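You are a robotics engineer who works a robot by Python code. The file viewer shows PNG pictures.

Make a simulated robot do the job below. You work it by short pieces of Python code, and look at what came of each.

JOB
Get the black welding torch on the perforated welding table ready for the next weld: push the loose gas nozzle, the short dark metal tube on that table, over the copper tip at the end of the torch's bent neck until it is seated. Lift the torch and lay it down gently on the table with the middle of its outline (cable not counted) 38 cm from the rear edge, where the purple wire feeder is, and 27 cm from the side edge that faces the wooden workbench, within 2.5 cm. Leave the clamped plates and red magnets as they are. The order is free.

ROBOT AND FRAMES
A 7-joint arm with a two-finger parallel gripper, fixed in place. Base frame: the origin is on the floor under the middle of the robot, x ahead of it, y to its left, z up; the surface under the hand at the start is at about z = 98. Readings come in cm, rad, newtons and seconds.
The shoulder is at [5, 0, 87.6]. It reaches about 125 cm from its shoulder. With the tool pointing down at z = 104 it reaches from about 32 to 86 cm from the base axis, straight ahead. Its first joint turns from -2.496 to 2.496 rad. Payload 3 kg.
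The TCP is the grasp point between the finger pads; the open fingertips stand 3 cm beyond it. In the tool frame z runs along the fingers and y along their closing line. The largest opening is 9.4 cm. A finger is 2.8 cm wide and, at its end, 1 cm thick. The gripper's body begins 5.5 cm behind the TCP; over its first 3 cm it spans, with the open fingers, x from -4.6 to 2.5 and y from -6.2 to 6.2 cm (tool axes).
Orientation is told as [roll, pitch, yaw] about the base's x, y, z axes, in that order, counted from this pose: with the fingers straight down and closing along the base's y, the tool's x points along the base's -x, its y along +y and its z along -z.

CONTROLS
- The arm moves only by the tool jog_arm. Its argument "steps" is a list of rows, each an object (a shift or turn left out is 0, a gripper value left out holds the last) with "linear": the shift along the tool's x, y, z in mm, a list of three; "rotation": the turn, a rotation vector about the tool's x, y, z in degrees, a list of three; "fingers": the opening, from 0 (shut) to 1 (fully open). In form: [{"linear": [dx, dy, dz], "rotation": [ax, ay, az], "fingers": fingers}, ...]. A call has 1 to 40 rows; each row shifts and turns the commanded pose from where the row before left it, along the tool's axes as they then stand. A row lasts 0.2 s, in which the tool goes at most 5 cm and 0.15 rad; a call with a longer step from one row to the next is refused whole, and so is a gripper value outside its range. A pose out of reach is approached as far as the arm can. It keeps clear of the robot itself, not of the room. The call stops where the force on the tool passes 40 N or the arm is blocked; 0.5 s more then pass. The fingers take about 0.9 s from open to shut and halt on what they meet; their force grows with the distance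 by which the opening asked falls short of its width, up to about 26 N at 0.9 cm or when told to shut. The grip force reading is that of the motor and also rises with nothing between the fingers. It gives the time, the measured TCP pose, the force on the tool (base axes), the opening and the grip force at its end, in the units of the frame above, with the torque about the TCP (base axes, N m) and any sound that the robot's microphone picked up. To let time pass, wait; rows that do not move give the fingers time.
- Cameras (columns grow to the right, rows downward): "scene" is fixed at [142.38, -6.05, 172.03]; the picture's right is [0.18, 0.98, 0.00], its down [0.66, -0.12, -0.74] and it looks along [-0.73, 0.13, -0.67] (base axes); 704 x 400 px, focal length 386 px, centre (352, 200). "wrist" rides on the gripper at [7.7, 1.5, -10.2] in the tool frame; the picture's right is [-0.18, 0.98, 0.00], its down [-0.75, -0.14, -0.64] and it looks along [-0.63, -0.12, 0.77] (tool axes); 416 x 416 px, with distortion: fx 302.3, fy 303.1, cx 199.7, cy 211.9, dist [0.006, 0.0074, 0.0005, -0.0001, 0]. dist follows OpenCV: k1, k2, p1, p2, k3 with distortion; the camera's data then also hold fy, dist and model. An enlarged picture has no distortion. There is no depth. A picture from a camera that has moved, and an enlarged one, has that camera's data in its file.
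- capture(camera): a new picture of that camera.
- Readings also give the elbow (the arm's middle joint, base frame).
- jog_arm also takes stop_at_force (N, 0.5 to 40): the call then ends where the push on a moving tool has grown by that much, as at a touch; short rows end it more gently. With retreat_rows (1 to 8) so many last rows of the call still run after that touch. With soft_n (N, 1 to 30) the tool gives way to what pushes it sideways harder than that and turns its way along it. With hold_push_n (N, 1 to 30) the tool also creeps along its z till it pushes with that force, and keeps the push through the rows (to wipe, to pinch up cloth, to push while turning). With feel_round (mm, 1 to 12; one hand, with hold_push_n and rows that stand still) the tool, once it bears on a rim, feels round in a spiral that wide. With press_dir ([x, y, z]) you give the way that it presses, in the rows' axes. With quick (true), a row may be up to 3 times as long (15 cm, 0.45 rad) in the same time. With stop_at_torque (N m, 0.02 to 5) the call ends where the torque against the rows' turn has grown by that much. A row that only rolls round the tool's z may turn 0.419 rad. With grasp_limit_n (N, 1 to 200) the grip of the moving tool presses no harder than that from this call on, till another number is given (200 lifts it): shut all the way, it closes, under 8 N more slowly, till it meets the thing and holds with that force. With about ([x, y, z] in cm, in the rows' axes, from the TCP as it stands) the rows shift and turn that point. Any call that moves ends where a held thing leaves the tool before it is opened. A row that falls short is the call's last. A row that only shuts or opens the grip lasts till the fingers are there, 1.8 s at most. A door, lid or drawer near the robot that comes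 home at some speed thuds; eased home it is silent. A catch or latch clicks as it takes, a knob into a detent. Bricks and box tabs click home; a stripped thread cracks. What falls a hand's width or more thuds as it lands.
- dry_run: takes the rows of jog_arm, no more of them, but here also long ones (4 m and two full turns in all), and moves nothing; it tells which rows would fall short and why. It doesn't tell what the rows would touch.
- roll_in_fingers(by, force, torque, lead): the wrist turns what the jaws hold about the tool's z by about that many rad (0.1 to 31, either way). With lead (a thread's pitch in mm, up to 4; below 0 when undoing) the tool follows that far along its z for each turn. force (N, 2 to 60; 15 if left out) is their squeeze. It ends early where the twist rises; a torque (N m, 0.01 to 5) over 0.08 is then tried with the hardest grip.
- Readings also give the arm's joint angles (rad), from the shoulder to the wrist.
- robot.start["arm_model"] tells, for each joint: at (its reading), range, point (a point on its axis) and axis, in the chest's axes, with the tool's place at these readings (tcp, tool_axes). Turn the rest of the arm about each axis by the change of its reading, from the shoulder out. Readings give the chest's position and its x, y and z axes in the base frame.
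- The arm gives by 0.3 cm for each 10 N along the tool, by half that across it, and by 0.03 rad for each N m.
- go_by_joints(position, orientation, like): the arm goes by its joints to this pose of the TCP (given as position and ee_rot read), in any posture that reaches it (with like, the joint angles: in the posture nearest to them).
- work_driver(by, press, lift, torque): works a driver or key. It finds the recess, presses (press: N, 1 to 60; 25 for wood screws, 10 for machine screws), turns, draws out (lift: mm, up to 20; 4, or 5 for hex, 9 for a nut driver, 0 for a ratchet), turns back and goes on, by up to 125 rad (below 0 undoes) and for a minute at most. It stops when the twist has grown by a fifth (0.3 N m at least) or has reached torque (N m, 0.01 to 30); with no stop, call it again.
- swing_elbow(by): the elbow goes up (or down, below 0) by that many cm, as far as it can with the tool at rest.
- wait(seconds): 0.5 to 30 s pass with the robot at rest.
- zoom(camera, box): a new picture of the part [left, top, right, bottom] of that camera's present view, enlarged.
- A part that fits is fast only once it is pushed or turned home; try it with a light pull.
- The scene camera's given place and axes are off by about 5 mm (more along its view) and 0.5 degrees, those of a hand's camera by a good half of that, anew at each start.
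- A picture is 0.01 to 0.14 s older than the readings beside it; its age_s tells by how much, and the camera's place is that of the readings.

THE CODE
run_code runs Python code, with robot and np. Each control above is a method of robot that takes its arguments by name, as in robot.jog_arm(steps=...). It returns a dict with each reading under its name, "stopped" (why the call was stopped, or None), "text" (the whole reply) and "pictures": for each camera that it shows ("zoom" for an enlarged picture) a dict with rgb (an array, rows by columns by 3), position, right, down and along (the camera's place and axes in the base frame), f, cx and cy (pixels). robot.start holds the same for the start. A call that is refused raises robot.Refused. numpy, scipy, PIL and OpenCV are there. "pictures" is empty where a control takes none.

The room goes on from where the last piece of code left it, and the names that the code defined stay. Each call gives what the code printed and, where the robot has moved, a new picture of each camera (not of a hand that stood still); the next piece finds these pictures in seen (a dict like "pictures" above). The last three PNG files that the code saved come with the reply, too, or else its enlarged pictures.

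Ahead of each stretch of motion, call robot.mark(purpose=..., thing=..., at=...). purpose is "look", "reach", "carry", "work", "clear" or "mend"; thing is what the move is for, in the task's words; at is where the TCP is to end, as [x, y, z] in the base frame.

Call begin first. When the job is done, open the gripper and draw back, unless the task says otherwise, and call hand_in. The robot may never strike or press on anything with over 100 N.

Request:
begin()

```text
The code runs in /workdir/runs/start0.
time: 0.0
position: [41.75, -16.7, 129.89]
ee_rot: [0.001, -0.001, 0.0]
contact_force: [0.3, 0.2, -0.4]
wrist_torque: [0.03, 0.01, 0.01]
opening: 9.42
gripper_force: 0.0
joint angles: [0.387, -0.01, 0.023, 0.346, -0.045, 0.597, -0.396]
elbow: [16.88, -6.21, 155.66]
chest position: [-0.07, -0.01, 96.31]
chest axes: [[1.0, -0.0004, 0.0], [0.0004, 1.0, 0.0], [0.0, 0.0, 1.0]]
at 0 s; pictures: scene, wrist
```

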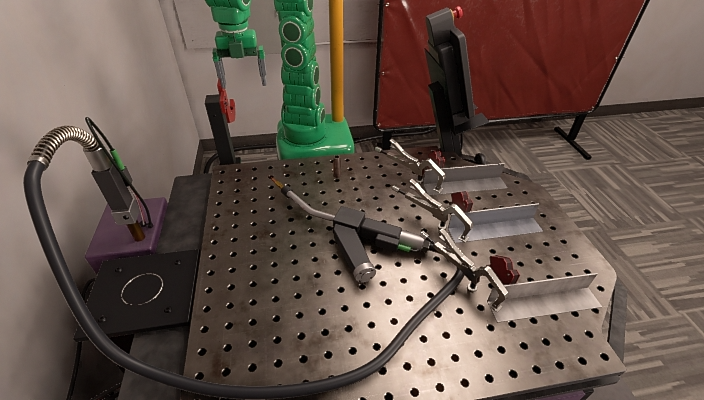

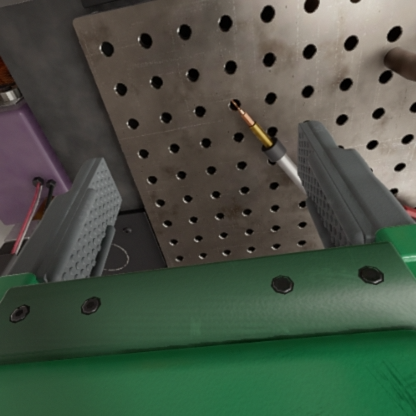

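```python
from PIL import Image
import json
st=robot.start
print({k:v for k,v in st.items() if k not in('pictures','text')})
for k,p in st['pictures'].items():
    print(k,{a:b for a,b in p.items() if a!='rgb'})
z=robot.zoom(camera='scene',box=[250,140,450,300])
print({a:b for a,b in z['pictures']['zoom'].items() if a!='rgb'}, z['pictures']['zoom']['rgb'].shape)
Image.fromarray(st['pictures']['scene']['rgb']).resize((1408,800),Image.LANCZOS).save('s.png')
Image.fromarray(z['pictures']['zoom']['rgb']).save('z1.png')
```

```text
{'stopped': None, 'time': 0.0, 'position': [41.75, -16.7, 129.89], 'ee_rot': [0.001, -0.001, 0.0], 'contact_force': [0.3, 0.2, -0.4], 'wrist_torque': [0.03, 0.01, 0.01], 'opening': 9.42, 'gripper_force': 0.0, 'joint angles': [0.387, -0.01, 0.023, 0.346, -0.045, 0.597, -0.396], 'elbow': [16.88, -6.21, 155.66], 'chest position': [-0.07, -0.01, 96.31], 'chest axes': [[1.0, -0.0004, 0.0], [0.0004, 1.0, 0.0], [0.0, 0.0, 1.0]], 'arm_model': {'at': [0.38764, -0.01082, 0.02234, 0.34575, -0.04573, 0.59673, -0.39567], 'range': [[-2.46091, 2.46091], [-0.41888, 0.64577], [-0.62832, 0.62832], [-0.29671, 0.64577], [-2.86234, 2.86234], [-0.68068, 0.68068], [-3.00197, 3.00197]], 'point': [[5.0, 0.0, -8.78], [4.75, 0.1, 16.08], [4.19, 0.13, 32.44], [16.88, -6.32, 59.22], [24.24, -9.41, 61.01], [41.73, -16.72, 52.73], [41.73, -16.72, 46.73]], 'axis': [[0.0, 0.0, -1.0], [1.1338, 2.7775, 0.0001], [1.8507, -0.7555, 0.0645], [1.5049, 3.7018, 0.1791], [0.9004, -0.3766, 0.2178], [1.1574, 2.7677, 0.0005], [0.0003, 0.0001, -1.0]], 'slides': [False, False, False, False, False, False, False], 'tcp': [41.73, -16.71, 33.23], 'tool_axes': [[-1.0, 0.0004, -0.0003], [0.0004, 1.0, 0.0001], [0.0003, 0.0001, -1.0]]}}
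scene {'position': array([142.38,  -6.05, 172.03]), 'right': array([0.1768, 0.9843, 0.    ]), 'down': array([ 0.6596, -0.1184, -0.7423]), 'along': array([-0.7306,  0.1312, -0.6701]), 'f': 386.2, 'cx': 352.0, 'cy': 200.0, 'age_s': 0.087}
wrist {'position': array([ 34.11, -15.41, 140.06]), 'right': array([ 0.1845,  0.9829, -0.0013]), 'down': array([ 0.7533, -0.1406,  0.6425]), 'along': array([ 0.6312, -0.1195, -0.7664]), 'f': 302.3, 'cx': 199.7, 'cy': 211.9, 'fy': 303.1, 'dist': array([ 0.006 ,  0.0074,  0.0005, -0.0001,  0.    ]), 'model': 'radial', 'age_s': 0.108}
{'position': array([142.38,  -6.05, 172.03]), 'right': array([0.1768, 0.9843, 0.    ]), 'down': array([ 0.6596, -0.1184, -0.7423]), 'along': array([-0.7306,  0.1312, -0.6701]), 'f': 965.6, 'cx': 357.0, 'cy': 150.0, 'age_s': 0.087} (400, 704, 3)
at 0 s; pictures: s.png, z1.png
```

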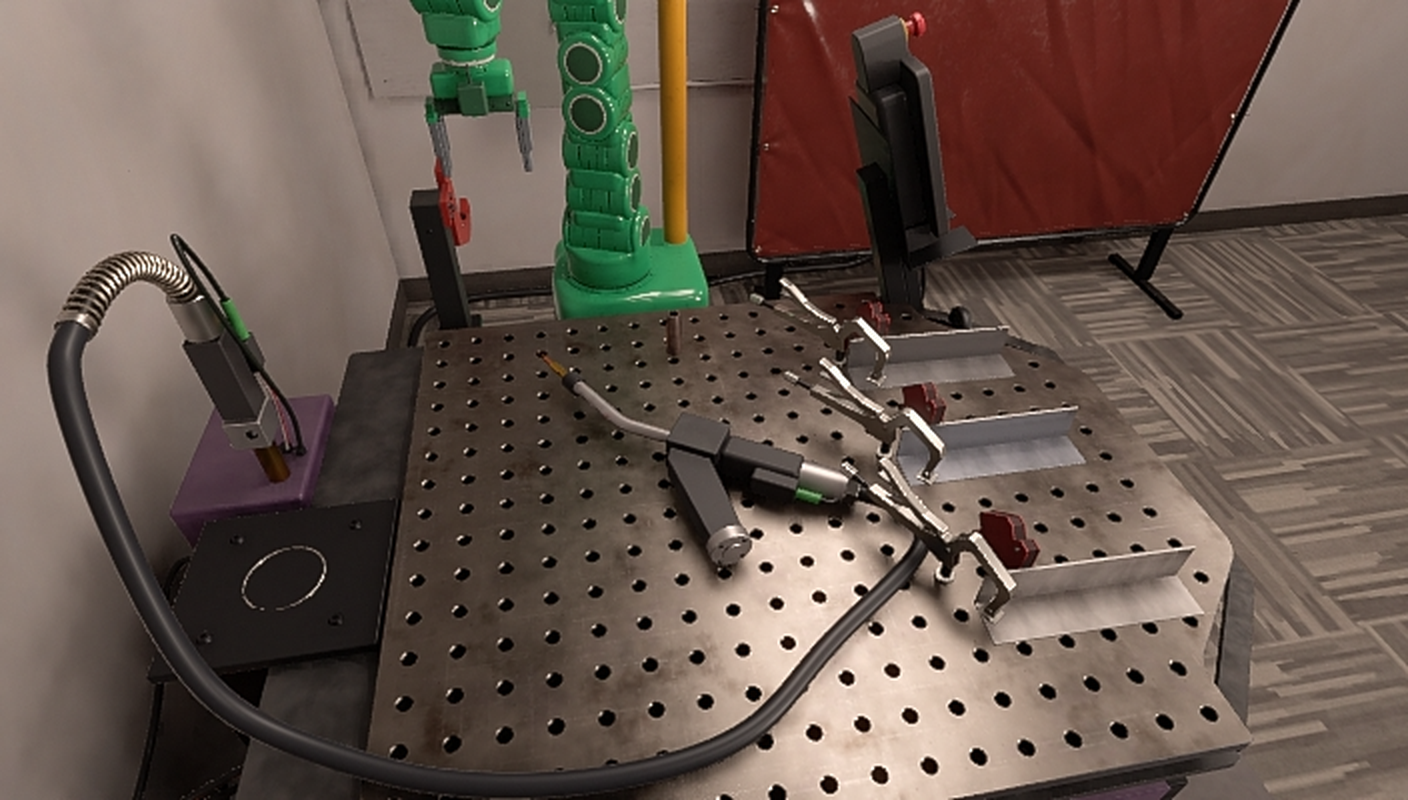

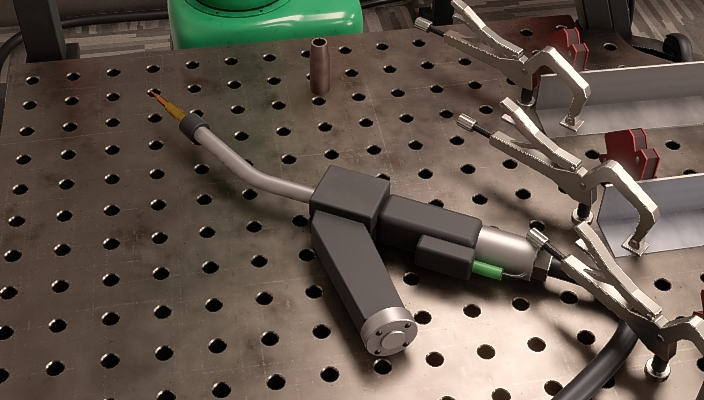

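```python
def zoom(cam,box,name=None):
    z=robot.zoom(camera=cam,box=box)['pictures']['zoom']
    if name: Image.fromarray(z['rgb']).save(name)
    return z
Z={}
Z['tip']=zoom('scene',[250,165,340,225],'tip.png')
Z['noz']=zoom('scene',[300,145,380,190],'noz.png')
Z['wtip']=zoom('wrist',[210,85,320,195],'wtip.png')
for k,z in Z.items(): print(k,{a:b for a,b in z.items() if a!='rgb'}, z['rgb'].shape)
```

```text
tip {'position': array([142.38,  -6.05, 172.03]), 'right': array([0.1768, 0.9843, 0.    ]), 'down': array([ 0.6596, -0.1184, -0.7423]), 'along': array([-0.7306,  0.1312, -0.6701]), 'f': 2574.8, 'cx': 732.0, 'cy': 233.3, 'age_s': 0.087} (400, 704, 3)
noz {'position': array([142.38,  -6.05, 172.03]), 'right': array([0.1768, 0.9843, 0.    ]), 'down': array([ 0.6596, -0.1184, -0.7423]), 'along': array([-0.7306,  0.1312, -0.6701]), 'f': 3398.7, 'cx': 457.6, 'cy': 486.0, 'age_s': 0.087} (400, 704, 3)
wtip {'position': array([ 34.11, -15.41, 140.06]), 'right': array([ 0.1845,  0.9829, -0.0013]), 'down': array([ 0.7533, -0.1406,  0.6425]), 'along': array([ 0.6312, -0.1195, -0.7664]), 'f': 1144.6, 'cx': -39.2, 'cy': 479.2, 'age_s': 0.108} (416, 416, 3)
at 0 s; pictures: tip.png, noz.png, wtip.png
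```

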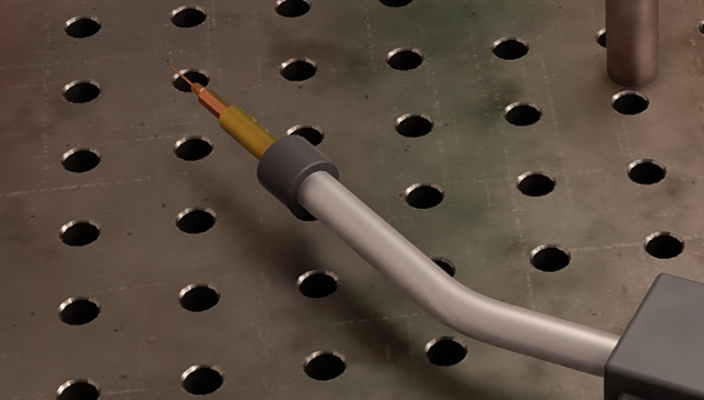

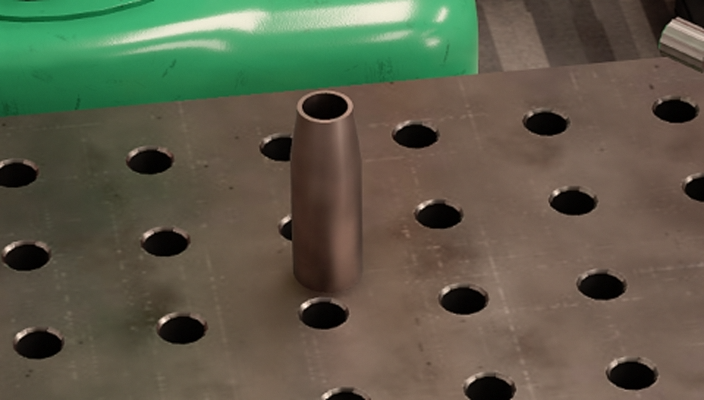

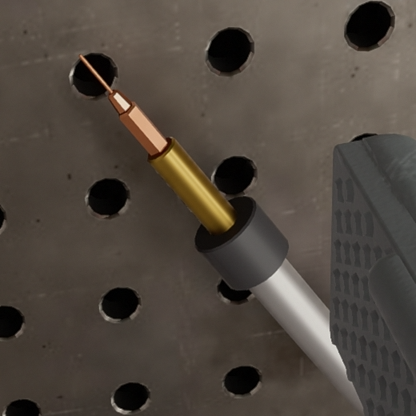

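```python
import cv2
from scipy.spatial.transform import Rotation as Rot
from scipy.optimize import least_squares
def camR(p):
    M=np.array([p['right'],p['down'],p['along']]).T
    u,s,vt=np.linalg.svd(M); return u@vt
def ray(p,u,v):
    if 'dist' in p and p.get('dist') is not None:
        K=np.array([[p['f'],0,p['cx']],[0,p.get('fy',p['f']),p['cy']],[0,0,1]])
        x,y=cv2.undistortPoints(np.array([[[u,v]]],float),K,np.array(p['dist']))[0,0]
    else:
        x=(u-p['cx'])/p['f']; y=(v-p['cy'])/p.get('fy',p['f'])
    d=camR(p)@np.array([x,y,1.]); return np.array(p['position'],float),d/np.linalg.norm(d)
def onz(p,u,v,z):
    o,d=ray(p,u,v); return o+d*(z-o[2])/d[2]
def proj(p,P):
    q=(np.atleast_2d(P)-p['position'])@camR(p)
    x=q[:,0]/q[:,2]; y=q[:,1]/q[:,2]
    if p.get('dist') is not None:
        k1,k2,p1,p2,k3=p['dist']; r2=x*x+y*y; s=1+k1*r2+k2*r2*r2
        x,y=x*s+2*p1*x*y+p2*(r2+2*x*x), y*s+p1*(r2+2*y*y)+2*p2*x*y
    return np.c_[x*p['f']+p['cx'],y*p.get('fy',p['f'])+p['cy']]
def tri(rays):
    A=np.zeros((3,3));b=np.zeros(3)
    for o,d in rays:
        M=np.eye(3)-np.outer(d,d);A+=M;b+=M@o
    P=np.linalg.solve(A,b)
    return P,[float(np.linalg.norm(np.cross(P-o,d))) for o,d in rays]
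np.set_printoptions(precision=3,suppress=True,linewidth=160)
def mosaic(cam,S,W,H,base):
    # returns pinhole picture S times larger
    out=np.zeros((H*S,W*S,3),np.uint8)
    big=dict(position=None)
    f=base['f']*S; cx=base['cx']*S; cy=base['cy']*S
    for i in range(S):
        for j in range(S):
            z=zoom(cam,[W*j/S,H*i/S,W*(j+1)/S,H*(i+1)/S])
            k=f/z['f']
            M=np.array([[k,0,cx-k*z['cx']],[0,k,cy-k*z['cy']]])
            w=cv2.warpAffine(z['rgb'],M,(W*S,H*S),flags=cv2.INTER_LINEAR,borderMode=cv2.BORDER_REPLICATE)
            out[H*i:H*(i+1),W*j:W*(j+1)]=w[H*i:H*(i+1),W*j:W*(j+1)]
    return dict(rgb=out,position=z['position'],right=z['right'],down=z['down'],along=z['along'],f=f,cx=cx,cy=cy)
S0=mosaic('scene',4,704,400,st['pictures']['scene'])
W0=mosaic('wrist',3,416,416,st['pictures']['wrist'])
Image.fromarray(S0['rgb']).save('S0.png')
Image.fromarray(W0['rgb']).save('W0.png')
def topdown(p,z,x0,x1,y0,y1,k=10):
    xs=np.arange(x0,x1,1/k);ys=np.arange(y0,y1,1/k)
    X,Y=np.meshgrid(xs,ys,indexing='ij')
    uv=proj(p,np.c_[X.ravel(),Y.ravel(),np.full(X.size,z)]).astype(np.float32)
    return cv2.remap(p['rgb'],uv[:,0].reshape(X.shape),uv[:,1].reshape(X.shape),cv2.INTER_LINEAR)
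T=topdown(S0,98,25,130,-50,70)
Image.fromarray(T).save('T.png')
```

```text
at 0 s; pictures: W0.png, T.png
```

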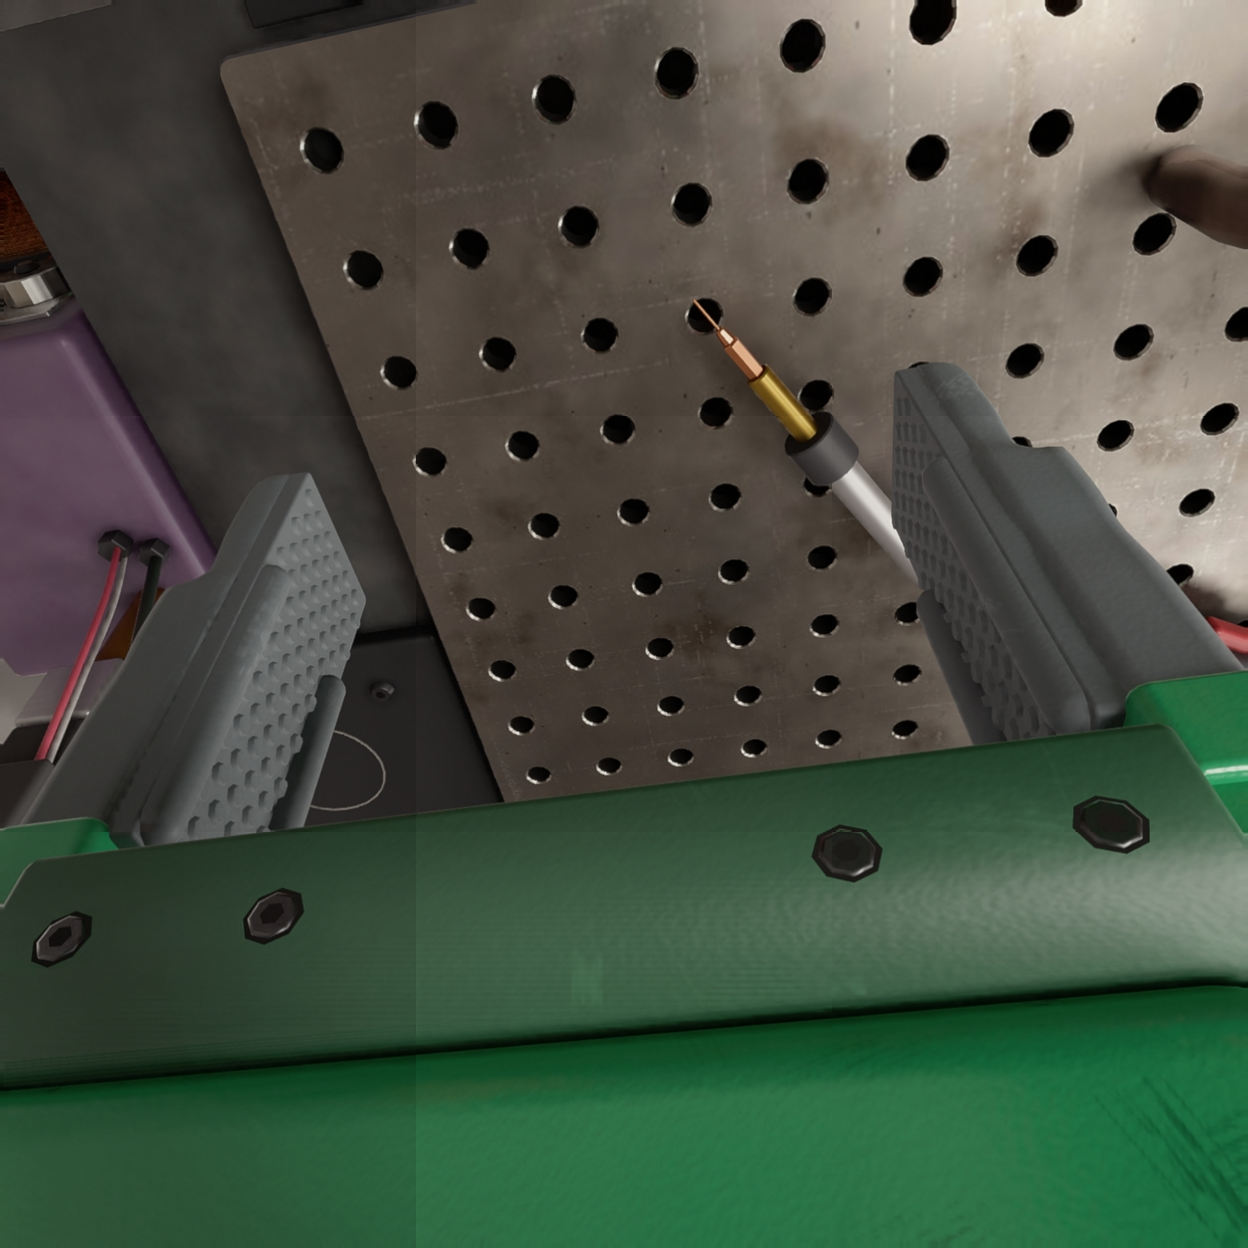

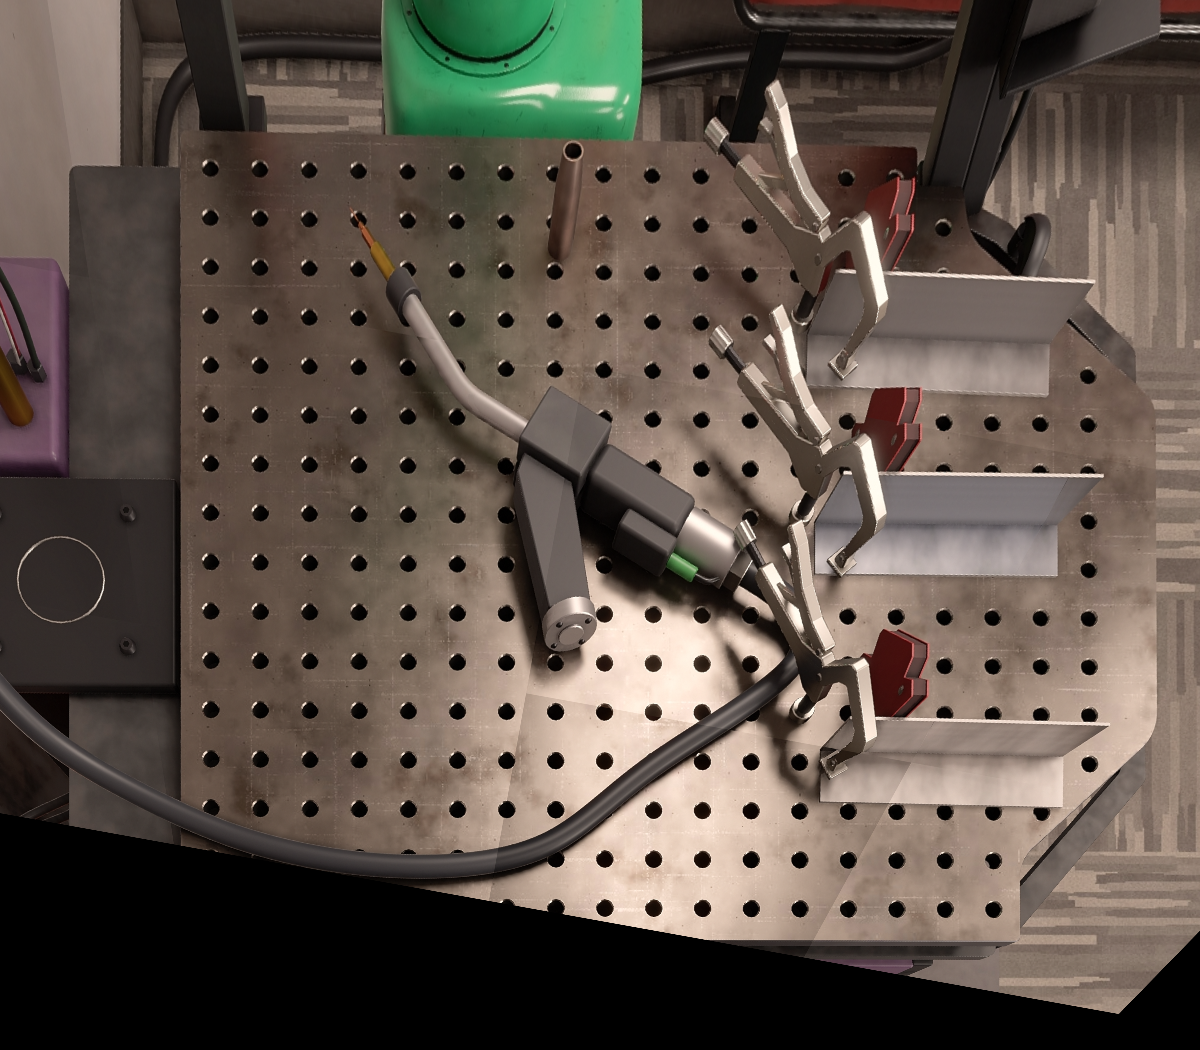

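```python
def holes(p,z,x0,x1,y0,y1,k=20,show=None):
    T=topdown(p,z,x0,x1,y0,y1,k)
    g=cv2.GaussianBlur(cv2.cvtColor(T,cv2.COLOR_RGB2GRAY),(0,0),1.0)
    bg=cv2.medianBlur(g,int(k*4)|1).astype(float)
    m=((g<0.45*bg)&(bg>35)).astype(np.uint8)
    m=cv2.morphologyEx(m,cv2.MORPH_OPEN,np.ones((3,3),np.uint8))
    cs,_=cv2.findContours(m,cv2.RETR_EXTERNAL,cv2.CHAIN_APPROX_NONE)
    out=[]
    for c in cs:
        if len(c)<20: continue
        (u,v),(a,b),an=cv2.fitEllipse(c)
        A=cv2.contourArea(c)
        if 1.4<a/k<2.0 and 1.4<b/k<2.0 and abs(A/(np.pi*a*b/4)-1)<0.04 and A/cv2.contourArea(cv2.convexHull(c))>0.95:
            out.append([x0+v/k,y0+u/k,a/k,b/k])
            cv2.ellipse(T,((u,v),(a,b),an),(0,255,0),1)
    if show: Image.fromarray(T).save(show)
    out=np.array(out)
    uv=proj(p,np.c_[out[:,:2],np.full(len(out),z)])
    return out,uv
hS,uvS=holes(S0,97,33,122,-35,68,show=None)
hW,uvW=holes(W0,97,33,90,-35,20,show='hW.png')
print(len(hS),len(hW)); print(hW[np.lexsort((hW[:,1],np.round(hW[:,0]/5)))][:20]); print(hS[np.lexsort((hS[:,1],np.round(hS[:,0]/5)))][:20])
```

```text
137 43
[[ 40.763 -28.698   1.467   1.646]
 [ 40.743 -23.617   1.477   1.664]
 [ 40.739 -18.563   1.452   1.668]
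 [ 40.742 -13.508   1.51    1.652]
 [ 40.75   -8.444   1.597   1.695]
 [ 45.822 -28.697   1.471   1.636]
 [ 45.81  -23.626   1.481   1.649]
 [ 45.808 -18.545   1.495   1.644]
 [ 45.809 -13.494   1.511   1.652]
 [ 45.797  -8.439   1.56    1.682]
 [ 45.815  -3.356   1.615   1.708]
 [ 45.803   1.732   1.631   1.696]
 [ 45.798   6.823   1.606   1.702]
 [ 50.886 -28.691   1.455   1.597]
 [ 50.884 -23.614   1.46    1.609]
 [ 50.873 -18.55    1.498   1.61 ]
 [ 50.88   -8.415   1.52    1.655]
 [ 50.895  -3.346   1.585   1.686]
 [ 50.891   1.734   1.587   1.692]
 [ 50.909   6.793   1.538   1.662]]
[[ 38.663   7.464   1.441   1.537]
 [ 46.083  10.544   1.408   1.502]
 [ 46.239  20.385   1.404   1.482]
 [ 50.476 -29.267   1.426   1.479]
 [ 50.561 -24.27    1.411   1.501]
 [ 50.614 -19.27    1.41    1.499]
 [ 50.68  -14.285   1.443   1.492]
 [ 55.446 -29.259   1.407   1.509]
 [ 55.534 -24.243   1.416   1.454]
 [ 55.592 -19.262   1.439   1.486]
 [ 55.657 -14.288   1.425   1.48 ]
 [ 55.856   0.643   1.409   1.496]
 [ 55.905   5.603   1.441   1.521]
 [ 55.987  10.555   1.401   1.525]
 [ 60.433 -29.257   1.423   1.522]
 [ 60.494 -24.243   1.419   1.49 ]
 [ 60.563 -19.249   1.444   1.499]
 [ 60.633 -14.259   1.433   1.493]
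 [ 60.711  -9.282   1.475   1.515]
 [ 60.809   0.658   1.425   1.516]]
at 0 s; pictures: hW.png
```

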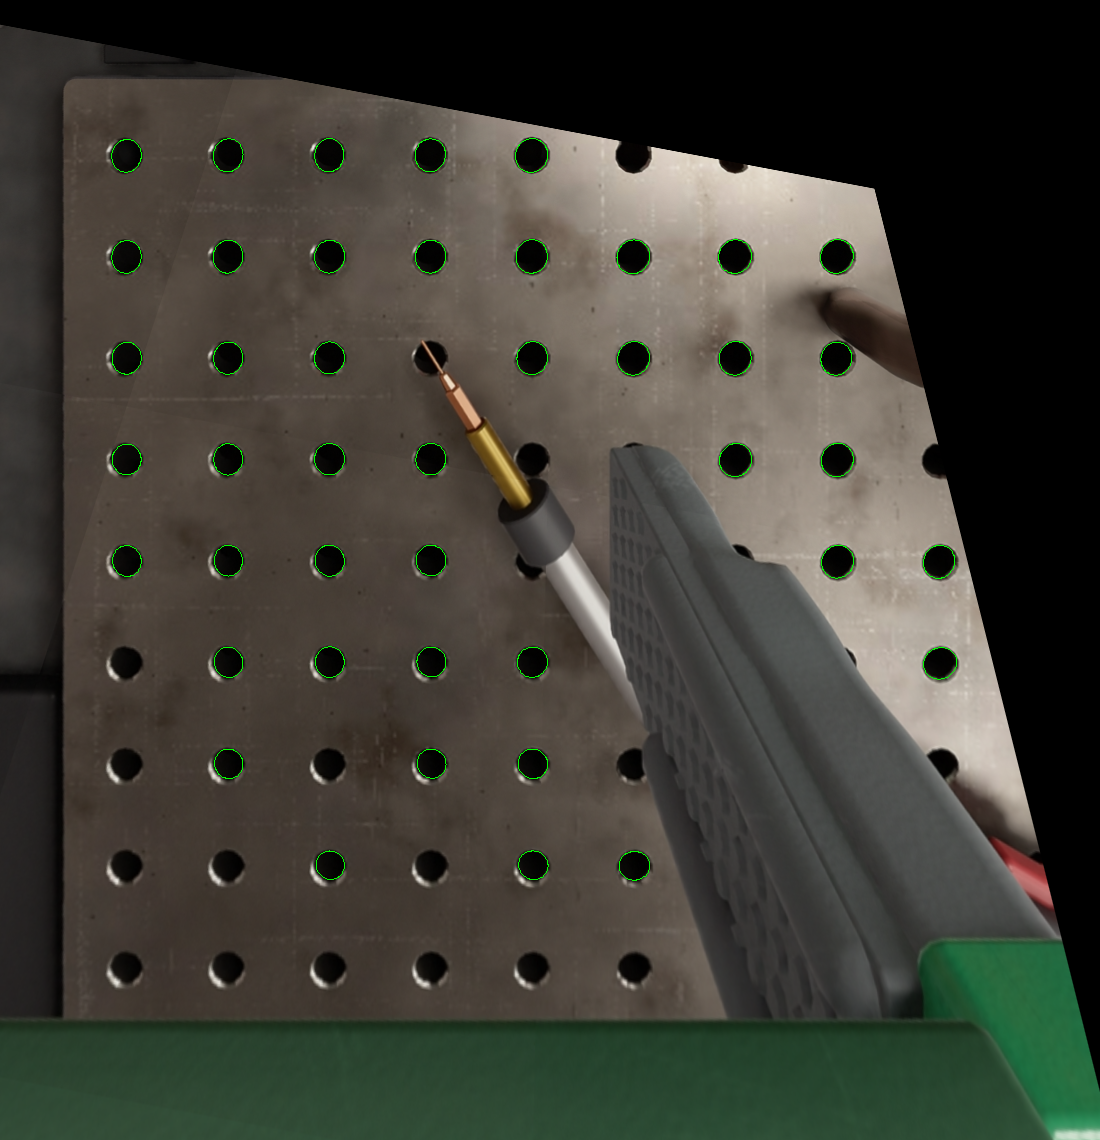

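```python
G0=np.array([40.68,-28.52,97.6])
def pnp(p,h,uv,tol=1.0,z=97):
    ij=np.round((h[:,:2]-G0[:2])/5)
    P=np.c_[G0[:2]+5*ij,np.full(len(ij),G0[2])]
    ok=np.linalg.norm(P[:,:2]-h[:,:2],axis=1)<tol
    R0=camR(p)
    def mk(x):
        R=Rot.from_rotvec(x[3:]).as_matrix()@R0
        q=dict(p);q.update(position=np.array(p['position'])+x[:3],right=R[:,0],down=R[:,1],along=R[:,2]);return q
    for it in range(3):
        r=least_squares(lambda x:(proj(mk(x),P[ok])-uv[ok]).ravel(),np.zeros(6),loss='soft_l1')
        e=np.linalg.norm(proj(mk(r.x),P)-uv,axis=1); ok=e<max(2.5,3*np.median(e))
    print('pnp n',ok.sum(),'rms',np.sqrt((e[ok]**2).mean()).round(2),'dt',r.x[:3],'drot deg',np.degrees(r.x[3:]))
    return mk(r.x),P[ok],uv[ok]
S0c,PS,uS=pnp(S0,hS,uvS,1.8)
W0c,PW,uW=pnp(W0,hW,uvW,1.2)
def withpose(z,c):
    q=dict(z); q.update({k:c[k] for k in('position','right','down','along')}); return q
zt=withpose(Z['tip'],S0c); zw=withpose(Z['wtip'],W0c); zn=withpose(Z['noz'],S0c)
for n,a,b in [('wire',(171,66),(81,55)),('cone front',(193,86),(112,93)),('hex front',(201,93),(128,109)),('brass front',(226,114),(161,148)),('collar front',(285,162),(225,224))]:
    print(n,tri([ray(zt,*a),ray(zw,*b)]))
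print('nozzle base',onz(zn,328,271,97.6))
T=topdown(S0c,97.6,25,130,-50,70);Image.fromarray(T).save('T.png')
Z['tip2']=zoom('scene',[265,170,305,200],'tip2.png')
Z['wtip2']=zoom('wrist',[222,94,297,169],'wtip2.png')
Image.fromarray(Z['tip2']['rgb']).resize((1408,800),Image.BICUBIC).save('tip2.png')
Image.fromarray(Z['wtip2']['rgb']).resize((832,832),Image.BICUBIC).save('wtip2.png')
```

```text
pnp n 135 rms 0.36 dt [ 0.597 -0.267  0.784] drot deg [ 0.71   0.152 -0.071]
pnp n 43 rms 0.33 dt [0.06  0.207 0.045] drot deg [-0.25   0.053 -0.086]
wire (array([ 48.64 , -14.031, 100.864]), [0.03364833634706672, 0.03364833634706387])
cone front (array([ 50.176, -13.112, 100.799]), [0.02106950105217042, 0.021069501052167015])
hex front (array([ 50.825, -12.695, 100.875]), [0.0940209696817985, 0.0940209696817995])
brass front (array([ 52.485, -11.659, 100.867]), [0.08845774401687935, 0.08845774401687241])
collar front (array([ 56.022,  -9.385, 100.703]), [0.022731560183725984, 0.02273156018372377])
nozzle base [48.251  7.014 97.6  ]
at 0 s; pictures: T.png, tip2.png, wtip2.png
```

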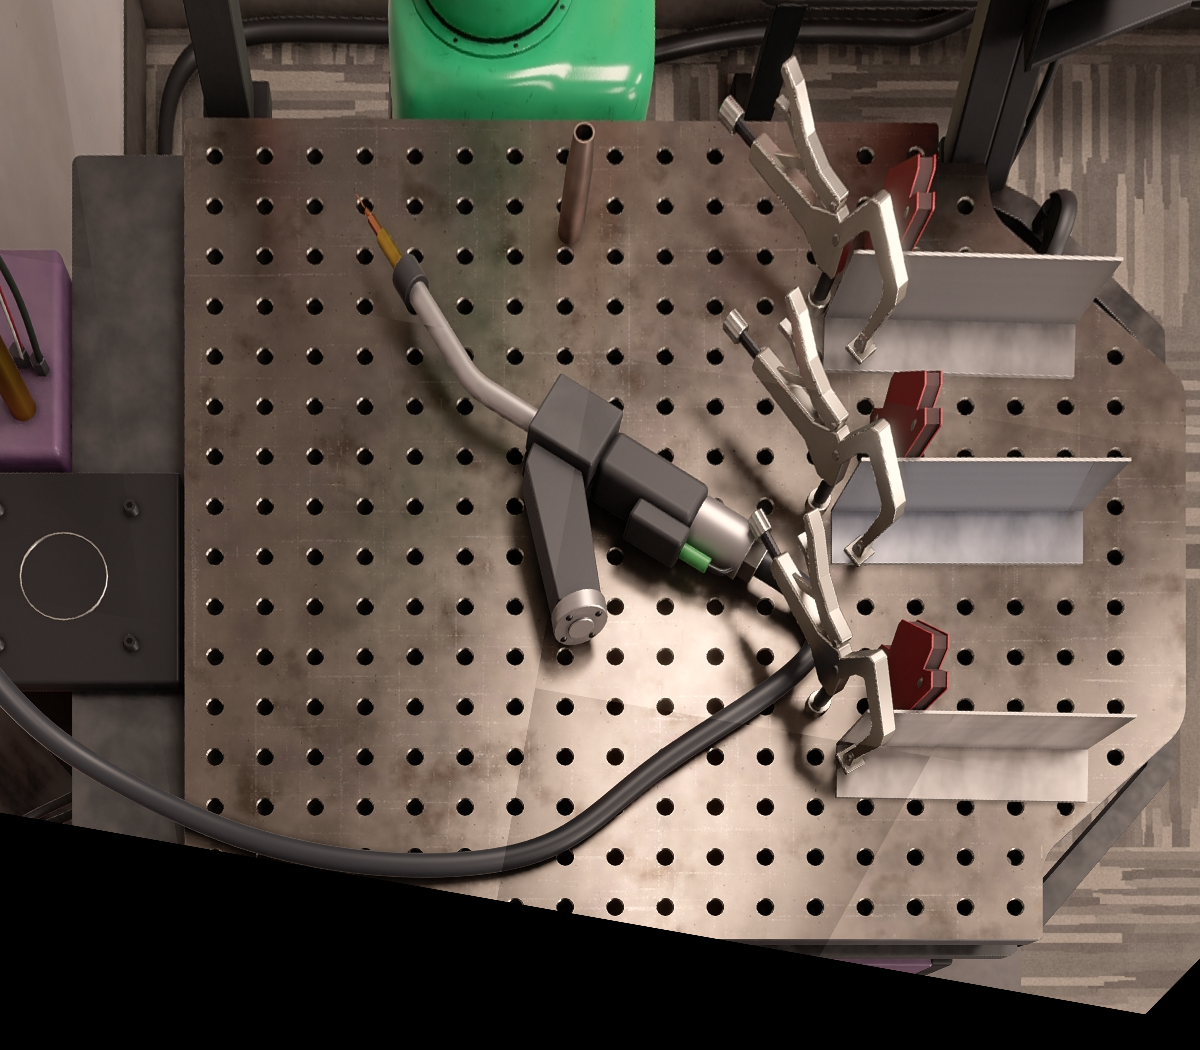

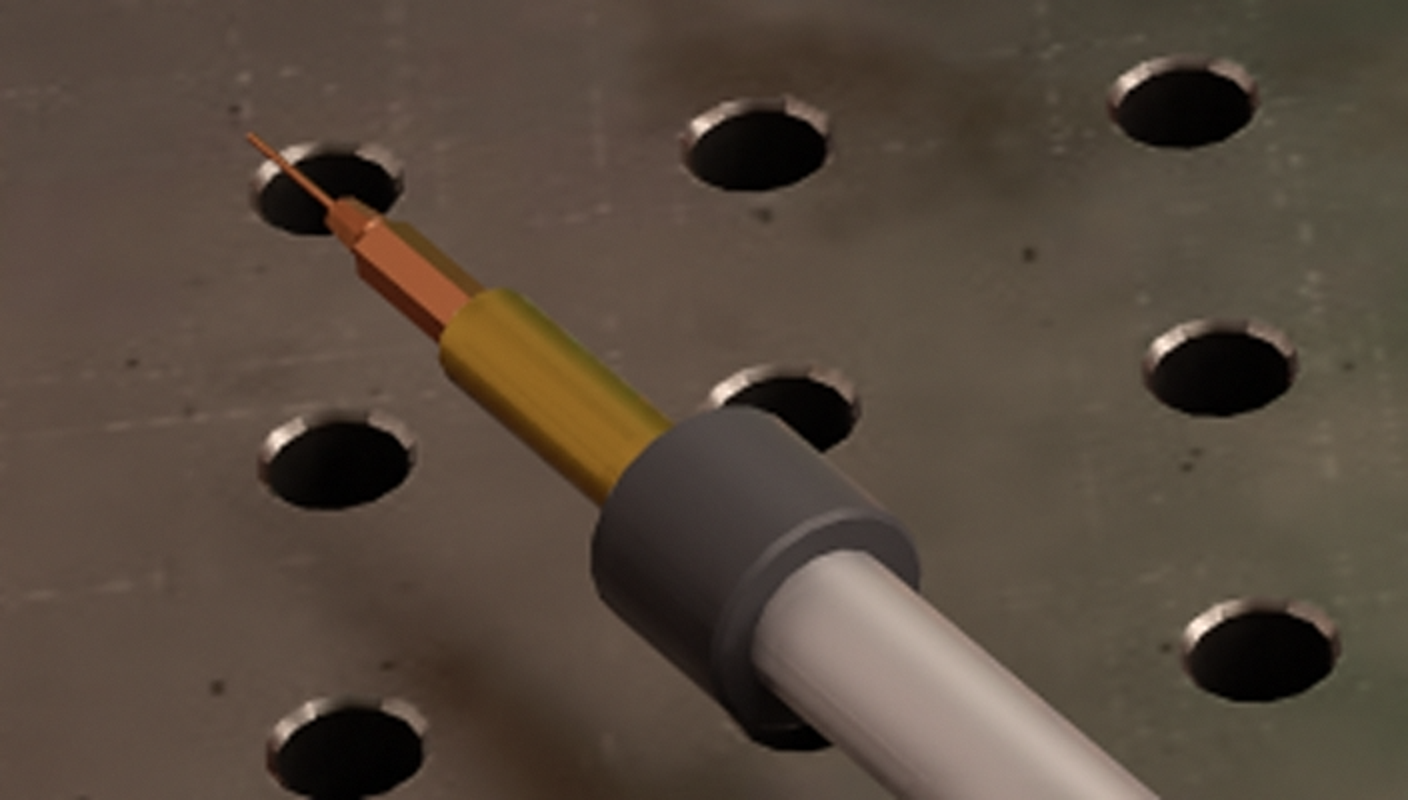

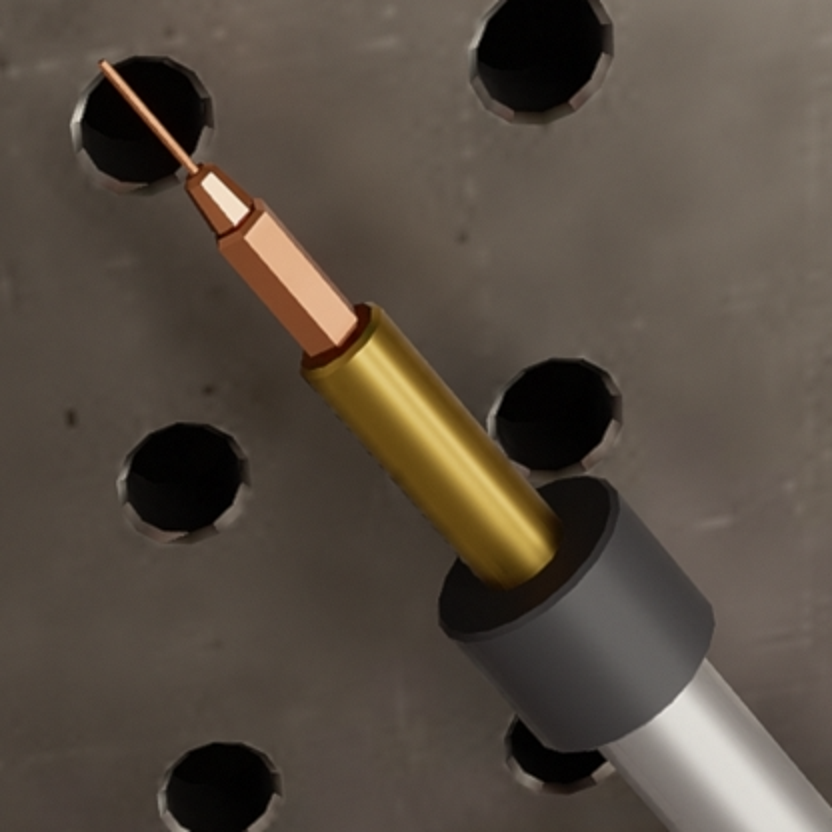

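```python
zt=withpose(Z['tip2'],S0c); zw=withpose(Z['wtip2'],W0c)
def h2(p,u,v,s=2): return ray(p,(u+.5)/s-.5,(v+.5)/s-.5)
obs=[(zt,0,[(443,362),(603,503),(520,296),(670,423)]),(zt,1,[(600,597),(745,735),(780,420),(900,525)]),(zt,2,[(760,670),(890,798),(875,557),(1160,798)]),
(zw,0,[(305,378),(460,556),(382,312),(535,488)]),(zw,1,[(447,633),(535,735),(612,487),(710,603)]),(zw,2,[(600,750),(668,830),(707,660),(831,803)])]
def dvec(a,e): return np.array([np.cos(a)*np.cos(e),np.sin(a)*np.cos(e),np.sin(e)])
def linedist(o,d,P,a):
    n=np.cross(d,a);n/=np.linalg.norm(n);return (o-P)@n
def res(x):
    P=x[:3];a=dvec(*x[3:5]);r=[]
    for p,i,pts in obs:
        for u,v in pts: r.append(abs(linedist(*h2(p,u,v),P,a))-x[5+i])
    for o,d in (h2(zt,250,135),h2(zw,102,63)): r+=list(2*np.cross(P-o,d))
    return r
r=least_squares(res,[48.64,-14.03,100.86,0.56,0,.55,1.25,.8]);print(r.x,np.degrees(r.x[3:5]),np.abs(r.fun).max())
WIRE=r.x[:3].copy();D=dvec(*r.x[3:5])
def along(o,d,P,a):
    return np.linalg.lstsq(np.c_[a,-d],o-P,rcond=None)[0][0]
for n,uv in [('cone',(198,174)),('hex',(240,222)),('brass',(338,335)),('collar',(527,553))]: print(n,along(*h2(zw,*uv),WIRE,D))
def drawrev(img,p,P,a,prof,s=1,col=(0,255,0)):
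    e1=np.cross(a,[0.3,0.2,0.93]);e1/=np.linalg.norm(e1);e2=np.cross(a,e1);t=np.linspace(0,2*np.pi,60)
    for l,rr in prof:
        uv=(proj(p,P+a*l+rr*(np.outer(np.cos(t),e1)+np.outer(np.sin(t),e2)))+.5)*s-.5
        cv2.polylines(img,[np.round(uv*16).astype(np.int32)],True,col,1,cv2.LINE_AA,4)
    return img
def up(p,s=2): return cv2.resize(p['rgb'],None,fx=s,fy=s,interpolation=cv2.INTER_CUBIC)
Z['noz2']=zoom('scene',[320,152,355,182]); zn2=withpose(Z['noz2'],S0c)
NB=np.array([48.25,7.01,97.6])
print('top',along(*ray(zn,325,106),NB,np.array([0,0,1.])))
im=drawrev(up(zn2),zn2,NB,np.array([0,0,1.]),[(0,1.25),(5.5,1.25),(7.5,0.95)],2);Image.fromarray(im).save('a.png')
```

```text
[ 48.651 -14.036 100.825   0.559  -0.015   0.581   1.366   0.894] [32.05  -0.855] 0.08406890559763869
cone 1.8052065892377953
hex 2.6166492074217866
brass 4.582540924870957
collar 8.645773466791235
top 7.185312329033286
at 0 s; pictures: a.png
```

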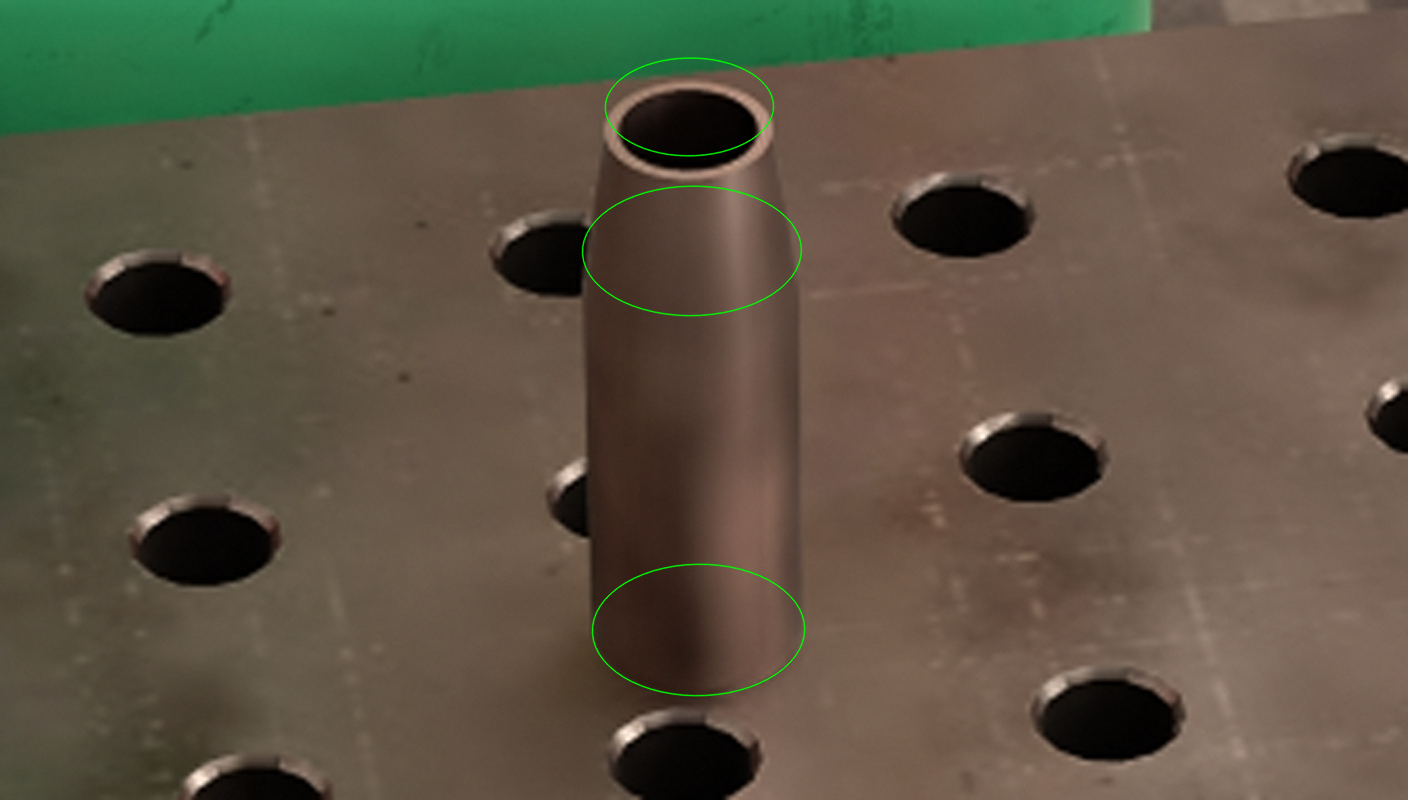

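```python
zp=withpose(zoom('scene',[150,0,326,180],'post.png'),S0c)
zg=withpose(zoom('scene',[190,0,300,95],'grip.png'),S0c)
zp2=withpose(zoom('scene',[190,75,260,170],'post2.png'),S0c)
def onx(p,u,v,x):
    o,d=ray(p,u,v); return o+d*(x-o[0])/d[0]
Sb=withpose(st['pictures']['scene'],S0c)
for n,uv in [('post top l',(205,103)),('post top r',(219,102)),('post bot l',(220,164)),('post bot r',(234,163)),('mag top',(220,82)),('mag r',(235,105)),('mag bot',(230,122))]:
    print(n,onx(Sb,*uv,36),onx(Sb,*uv,33))
```

```text
post top l [ 36.    -29.206 119.192] [ 33.    -29.848 117.689]
post top r [ 36.    -25.314 119.19 ] [ 33.    -25.847 117.686]
post bot l [ 36.    -29.564  97.554] [ 33.    -30.216  95.444]
post bot r [ 36.    -25.166  97.43 ] [ 33.    -25.695  95.316]
mag top [ 36.    -23.784 125.16 ] [ 33.    -24.274 123.824]
mag r [ 36.    -21.059 117.885] [ 33.    -21.473 116.345]
mag bot [ 36.    -23.528 112.469] [ 33.    -24.01  110.776]
at 0 s; pictures: post.png, grip.png, post2.png
```

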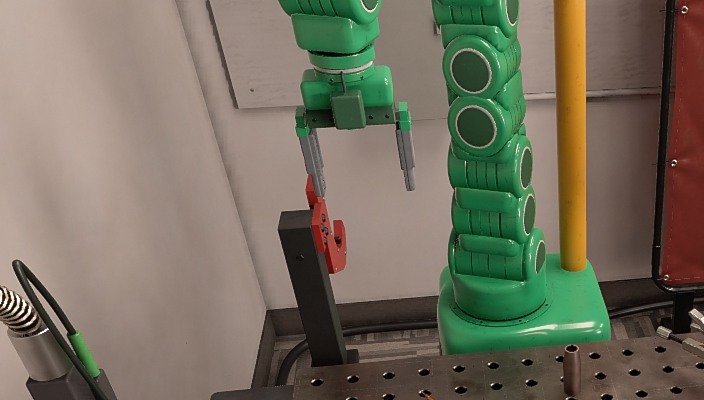

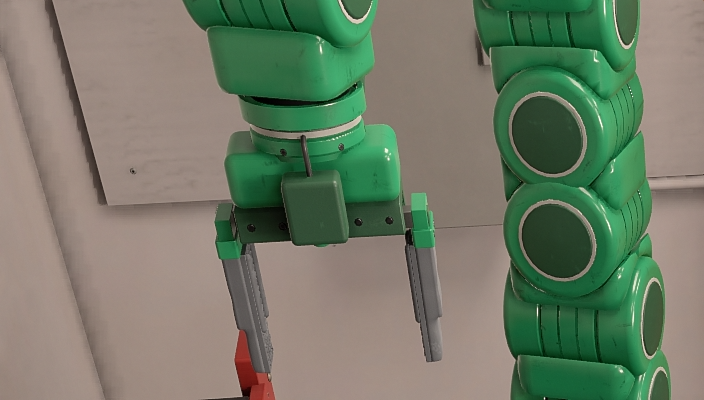

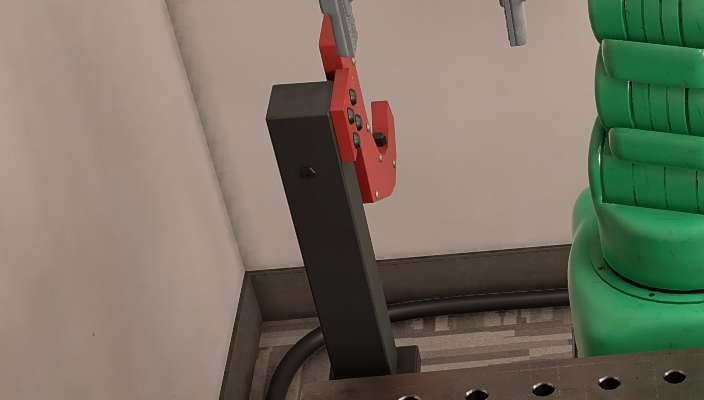

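```python
def crop(p,box,s=1):
    l,t,r_,b=box; q=dict(p); im=p['rgb'][t:b,l:r_]
    q['rgb']=cv2.resize(im,None,fx=s,fy=s,interpolation=cv2.INTER_CUBIC) if s!=1 else im.copy()
    q['f']=p['f']*s; q['cx']=(p['cx']-l+.5)*s-.5; q['cy']=(p['cy']-t+.5)*s-.5
    return q
cb=crop(S0c,(1300,790,2000,1200),2); Image.fromarray(cb['rgb']).save('a.png')
cc=crop(S0c,(1400,850,2200,1450),1.7); Image.fromarray(cc['rgb']).save('b.png')
cd=crop(S0c,(0,400,1500,1600),0.9); Image.fromarray(cd['rgb']).save('c.png')
```

```text
at 0 s; pictures: a.png, b.png, c.png
```

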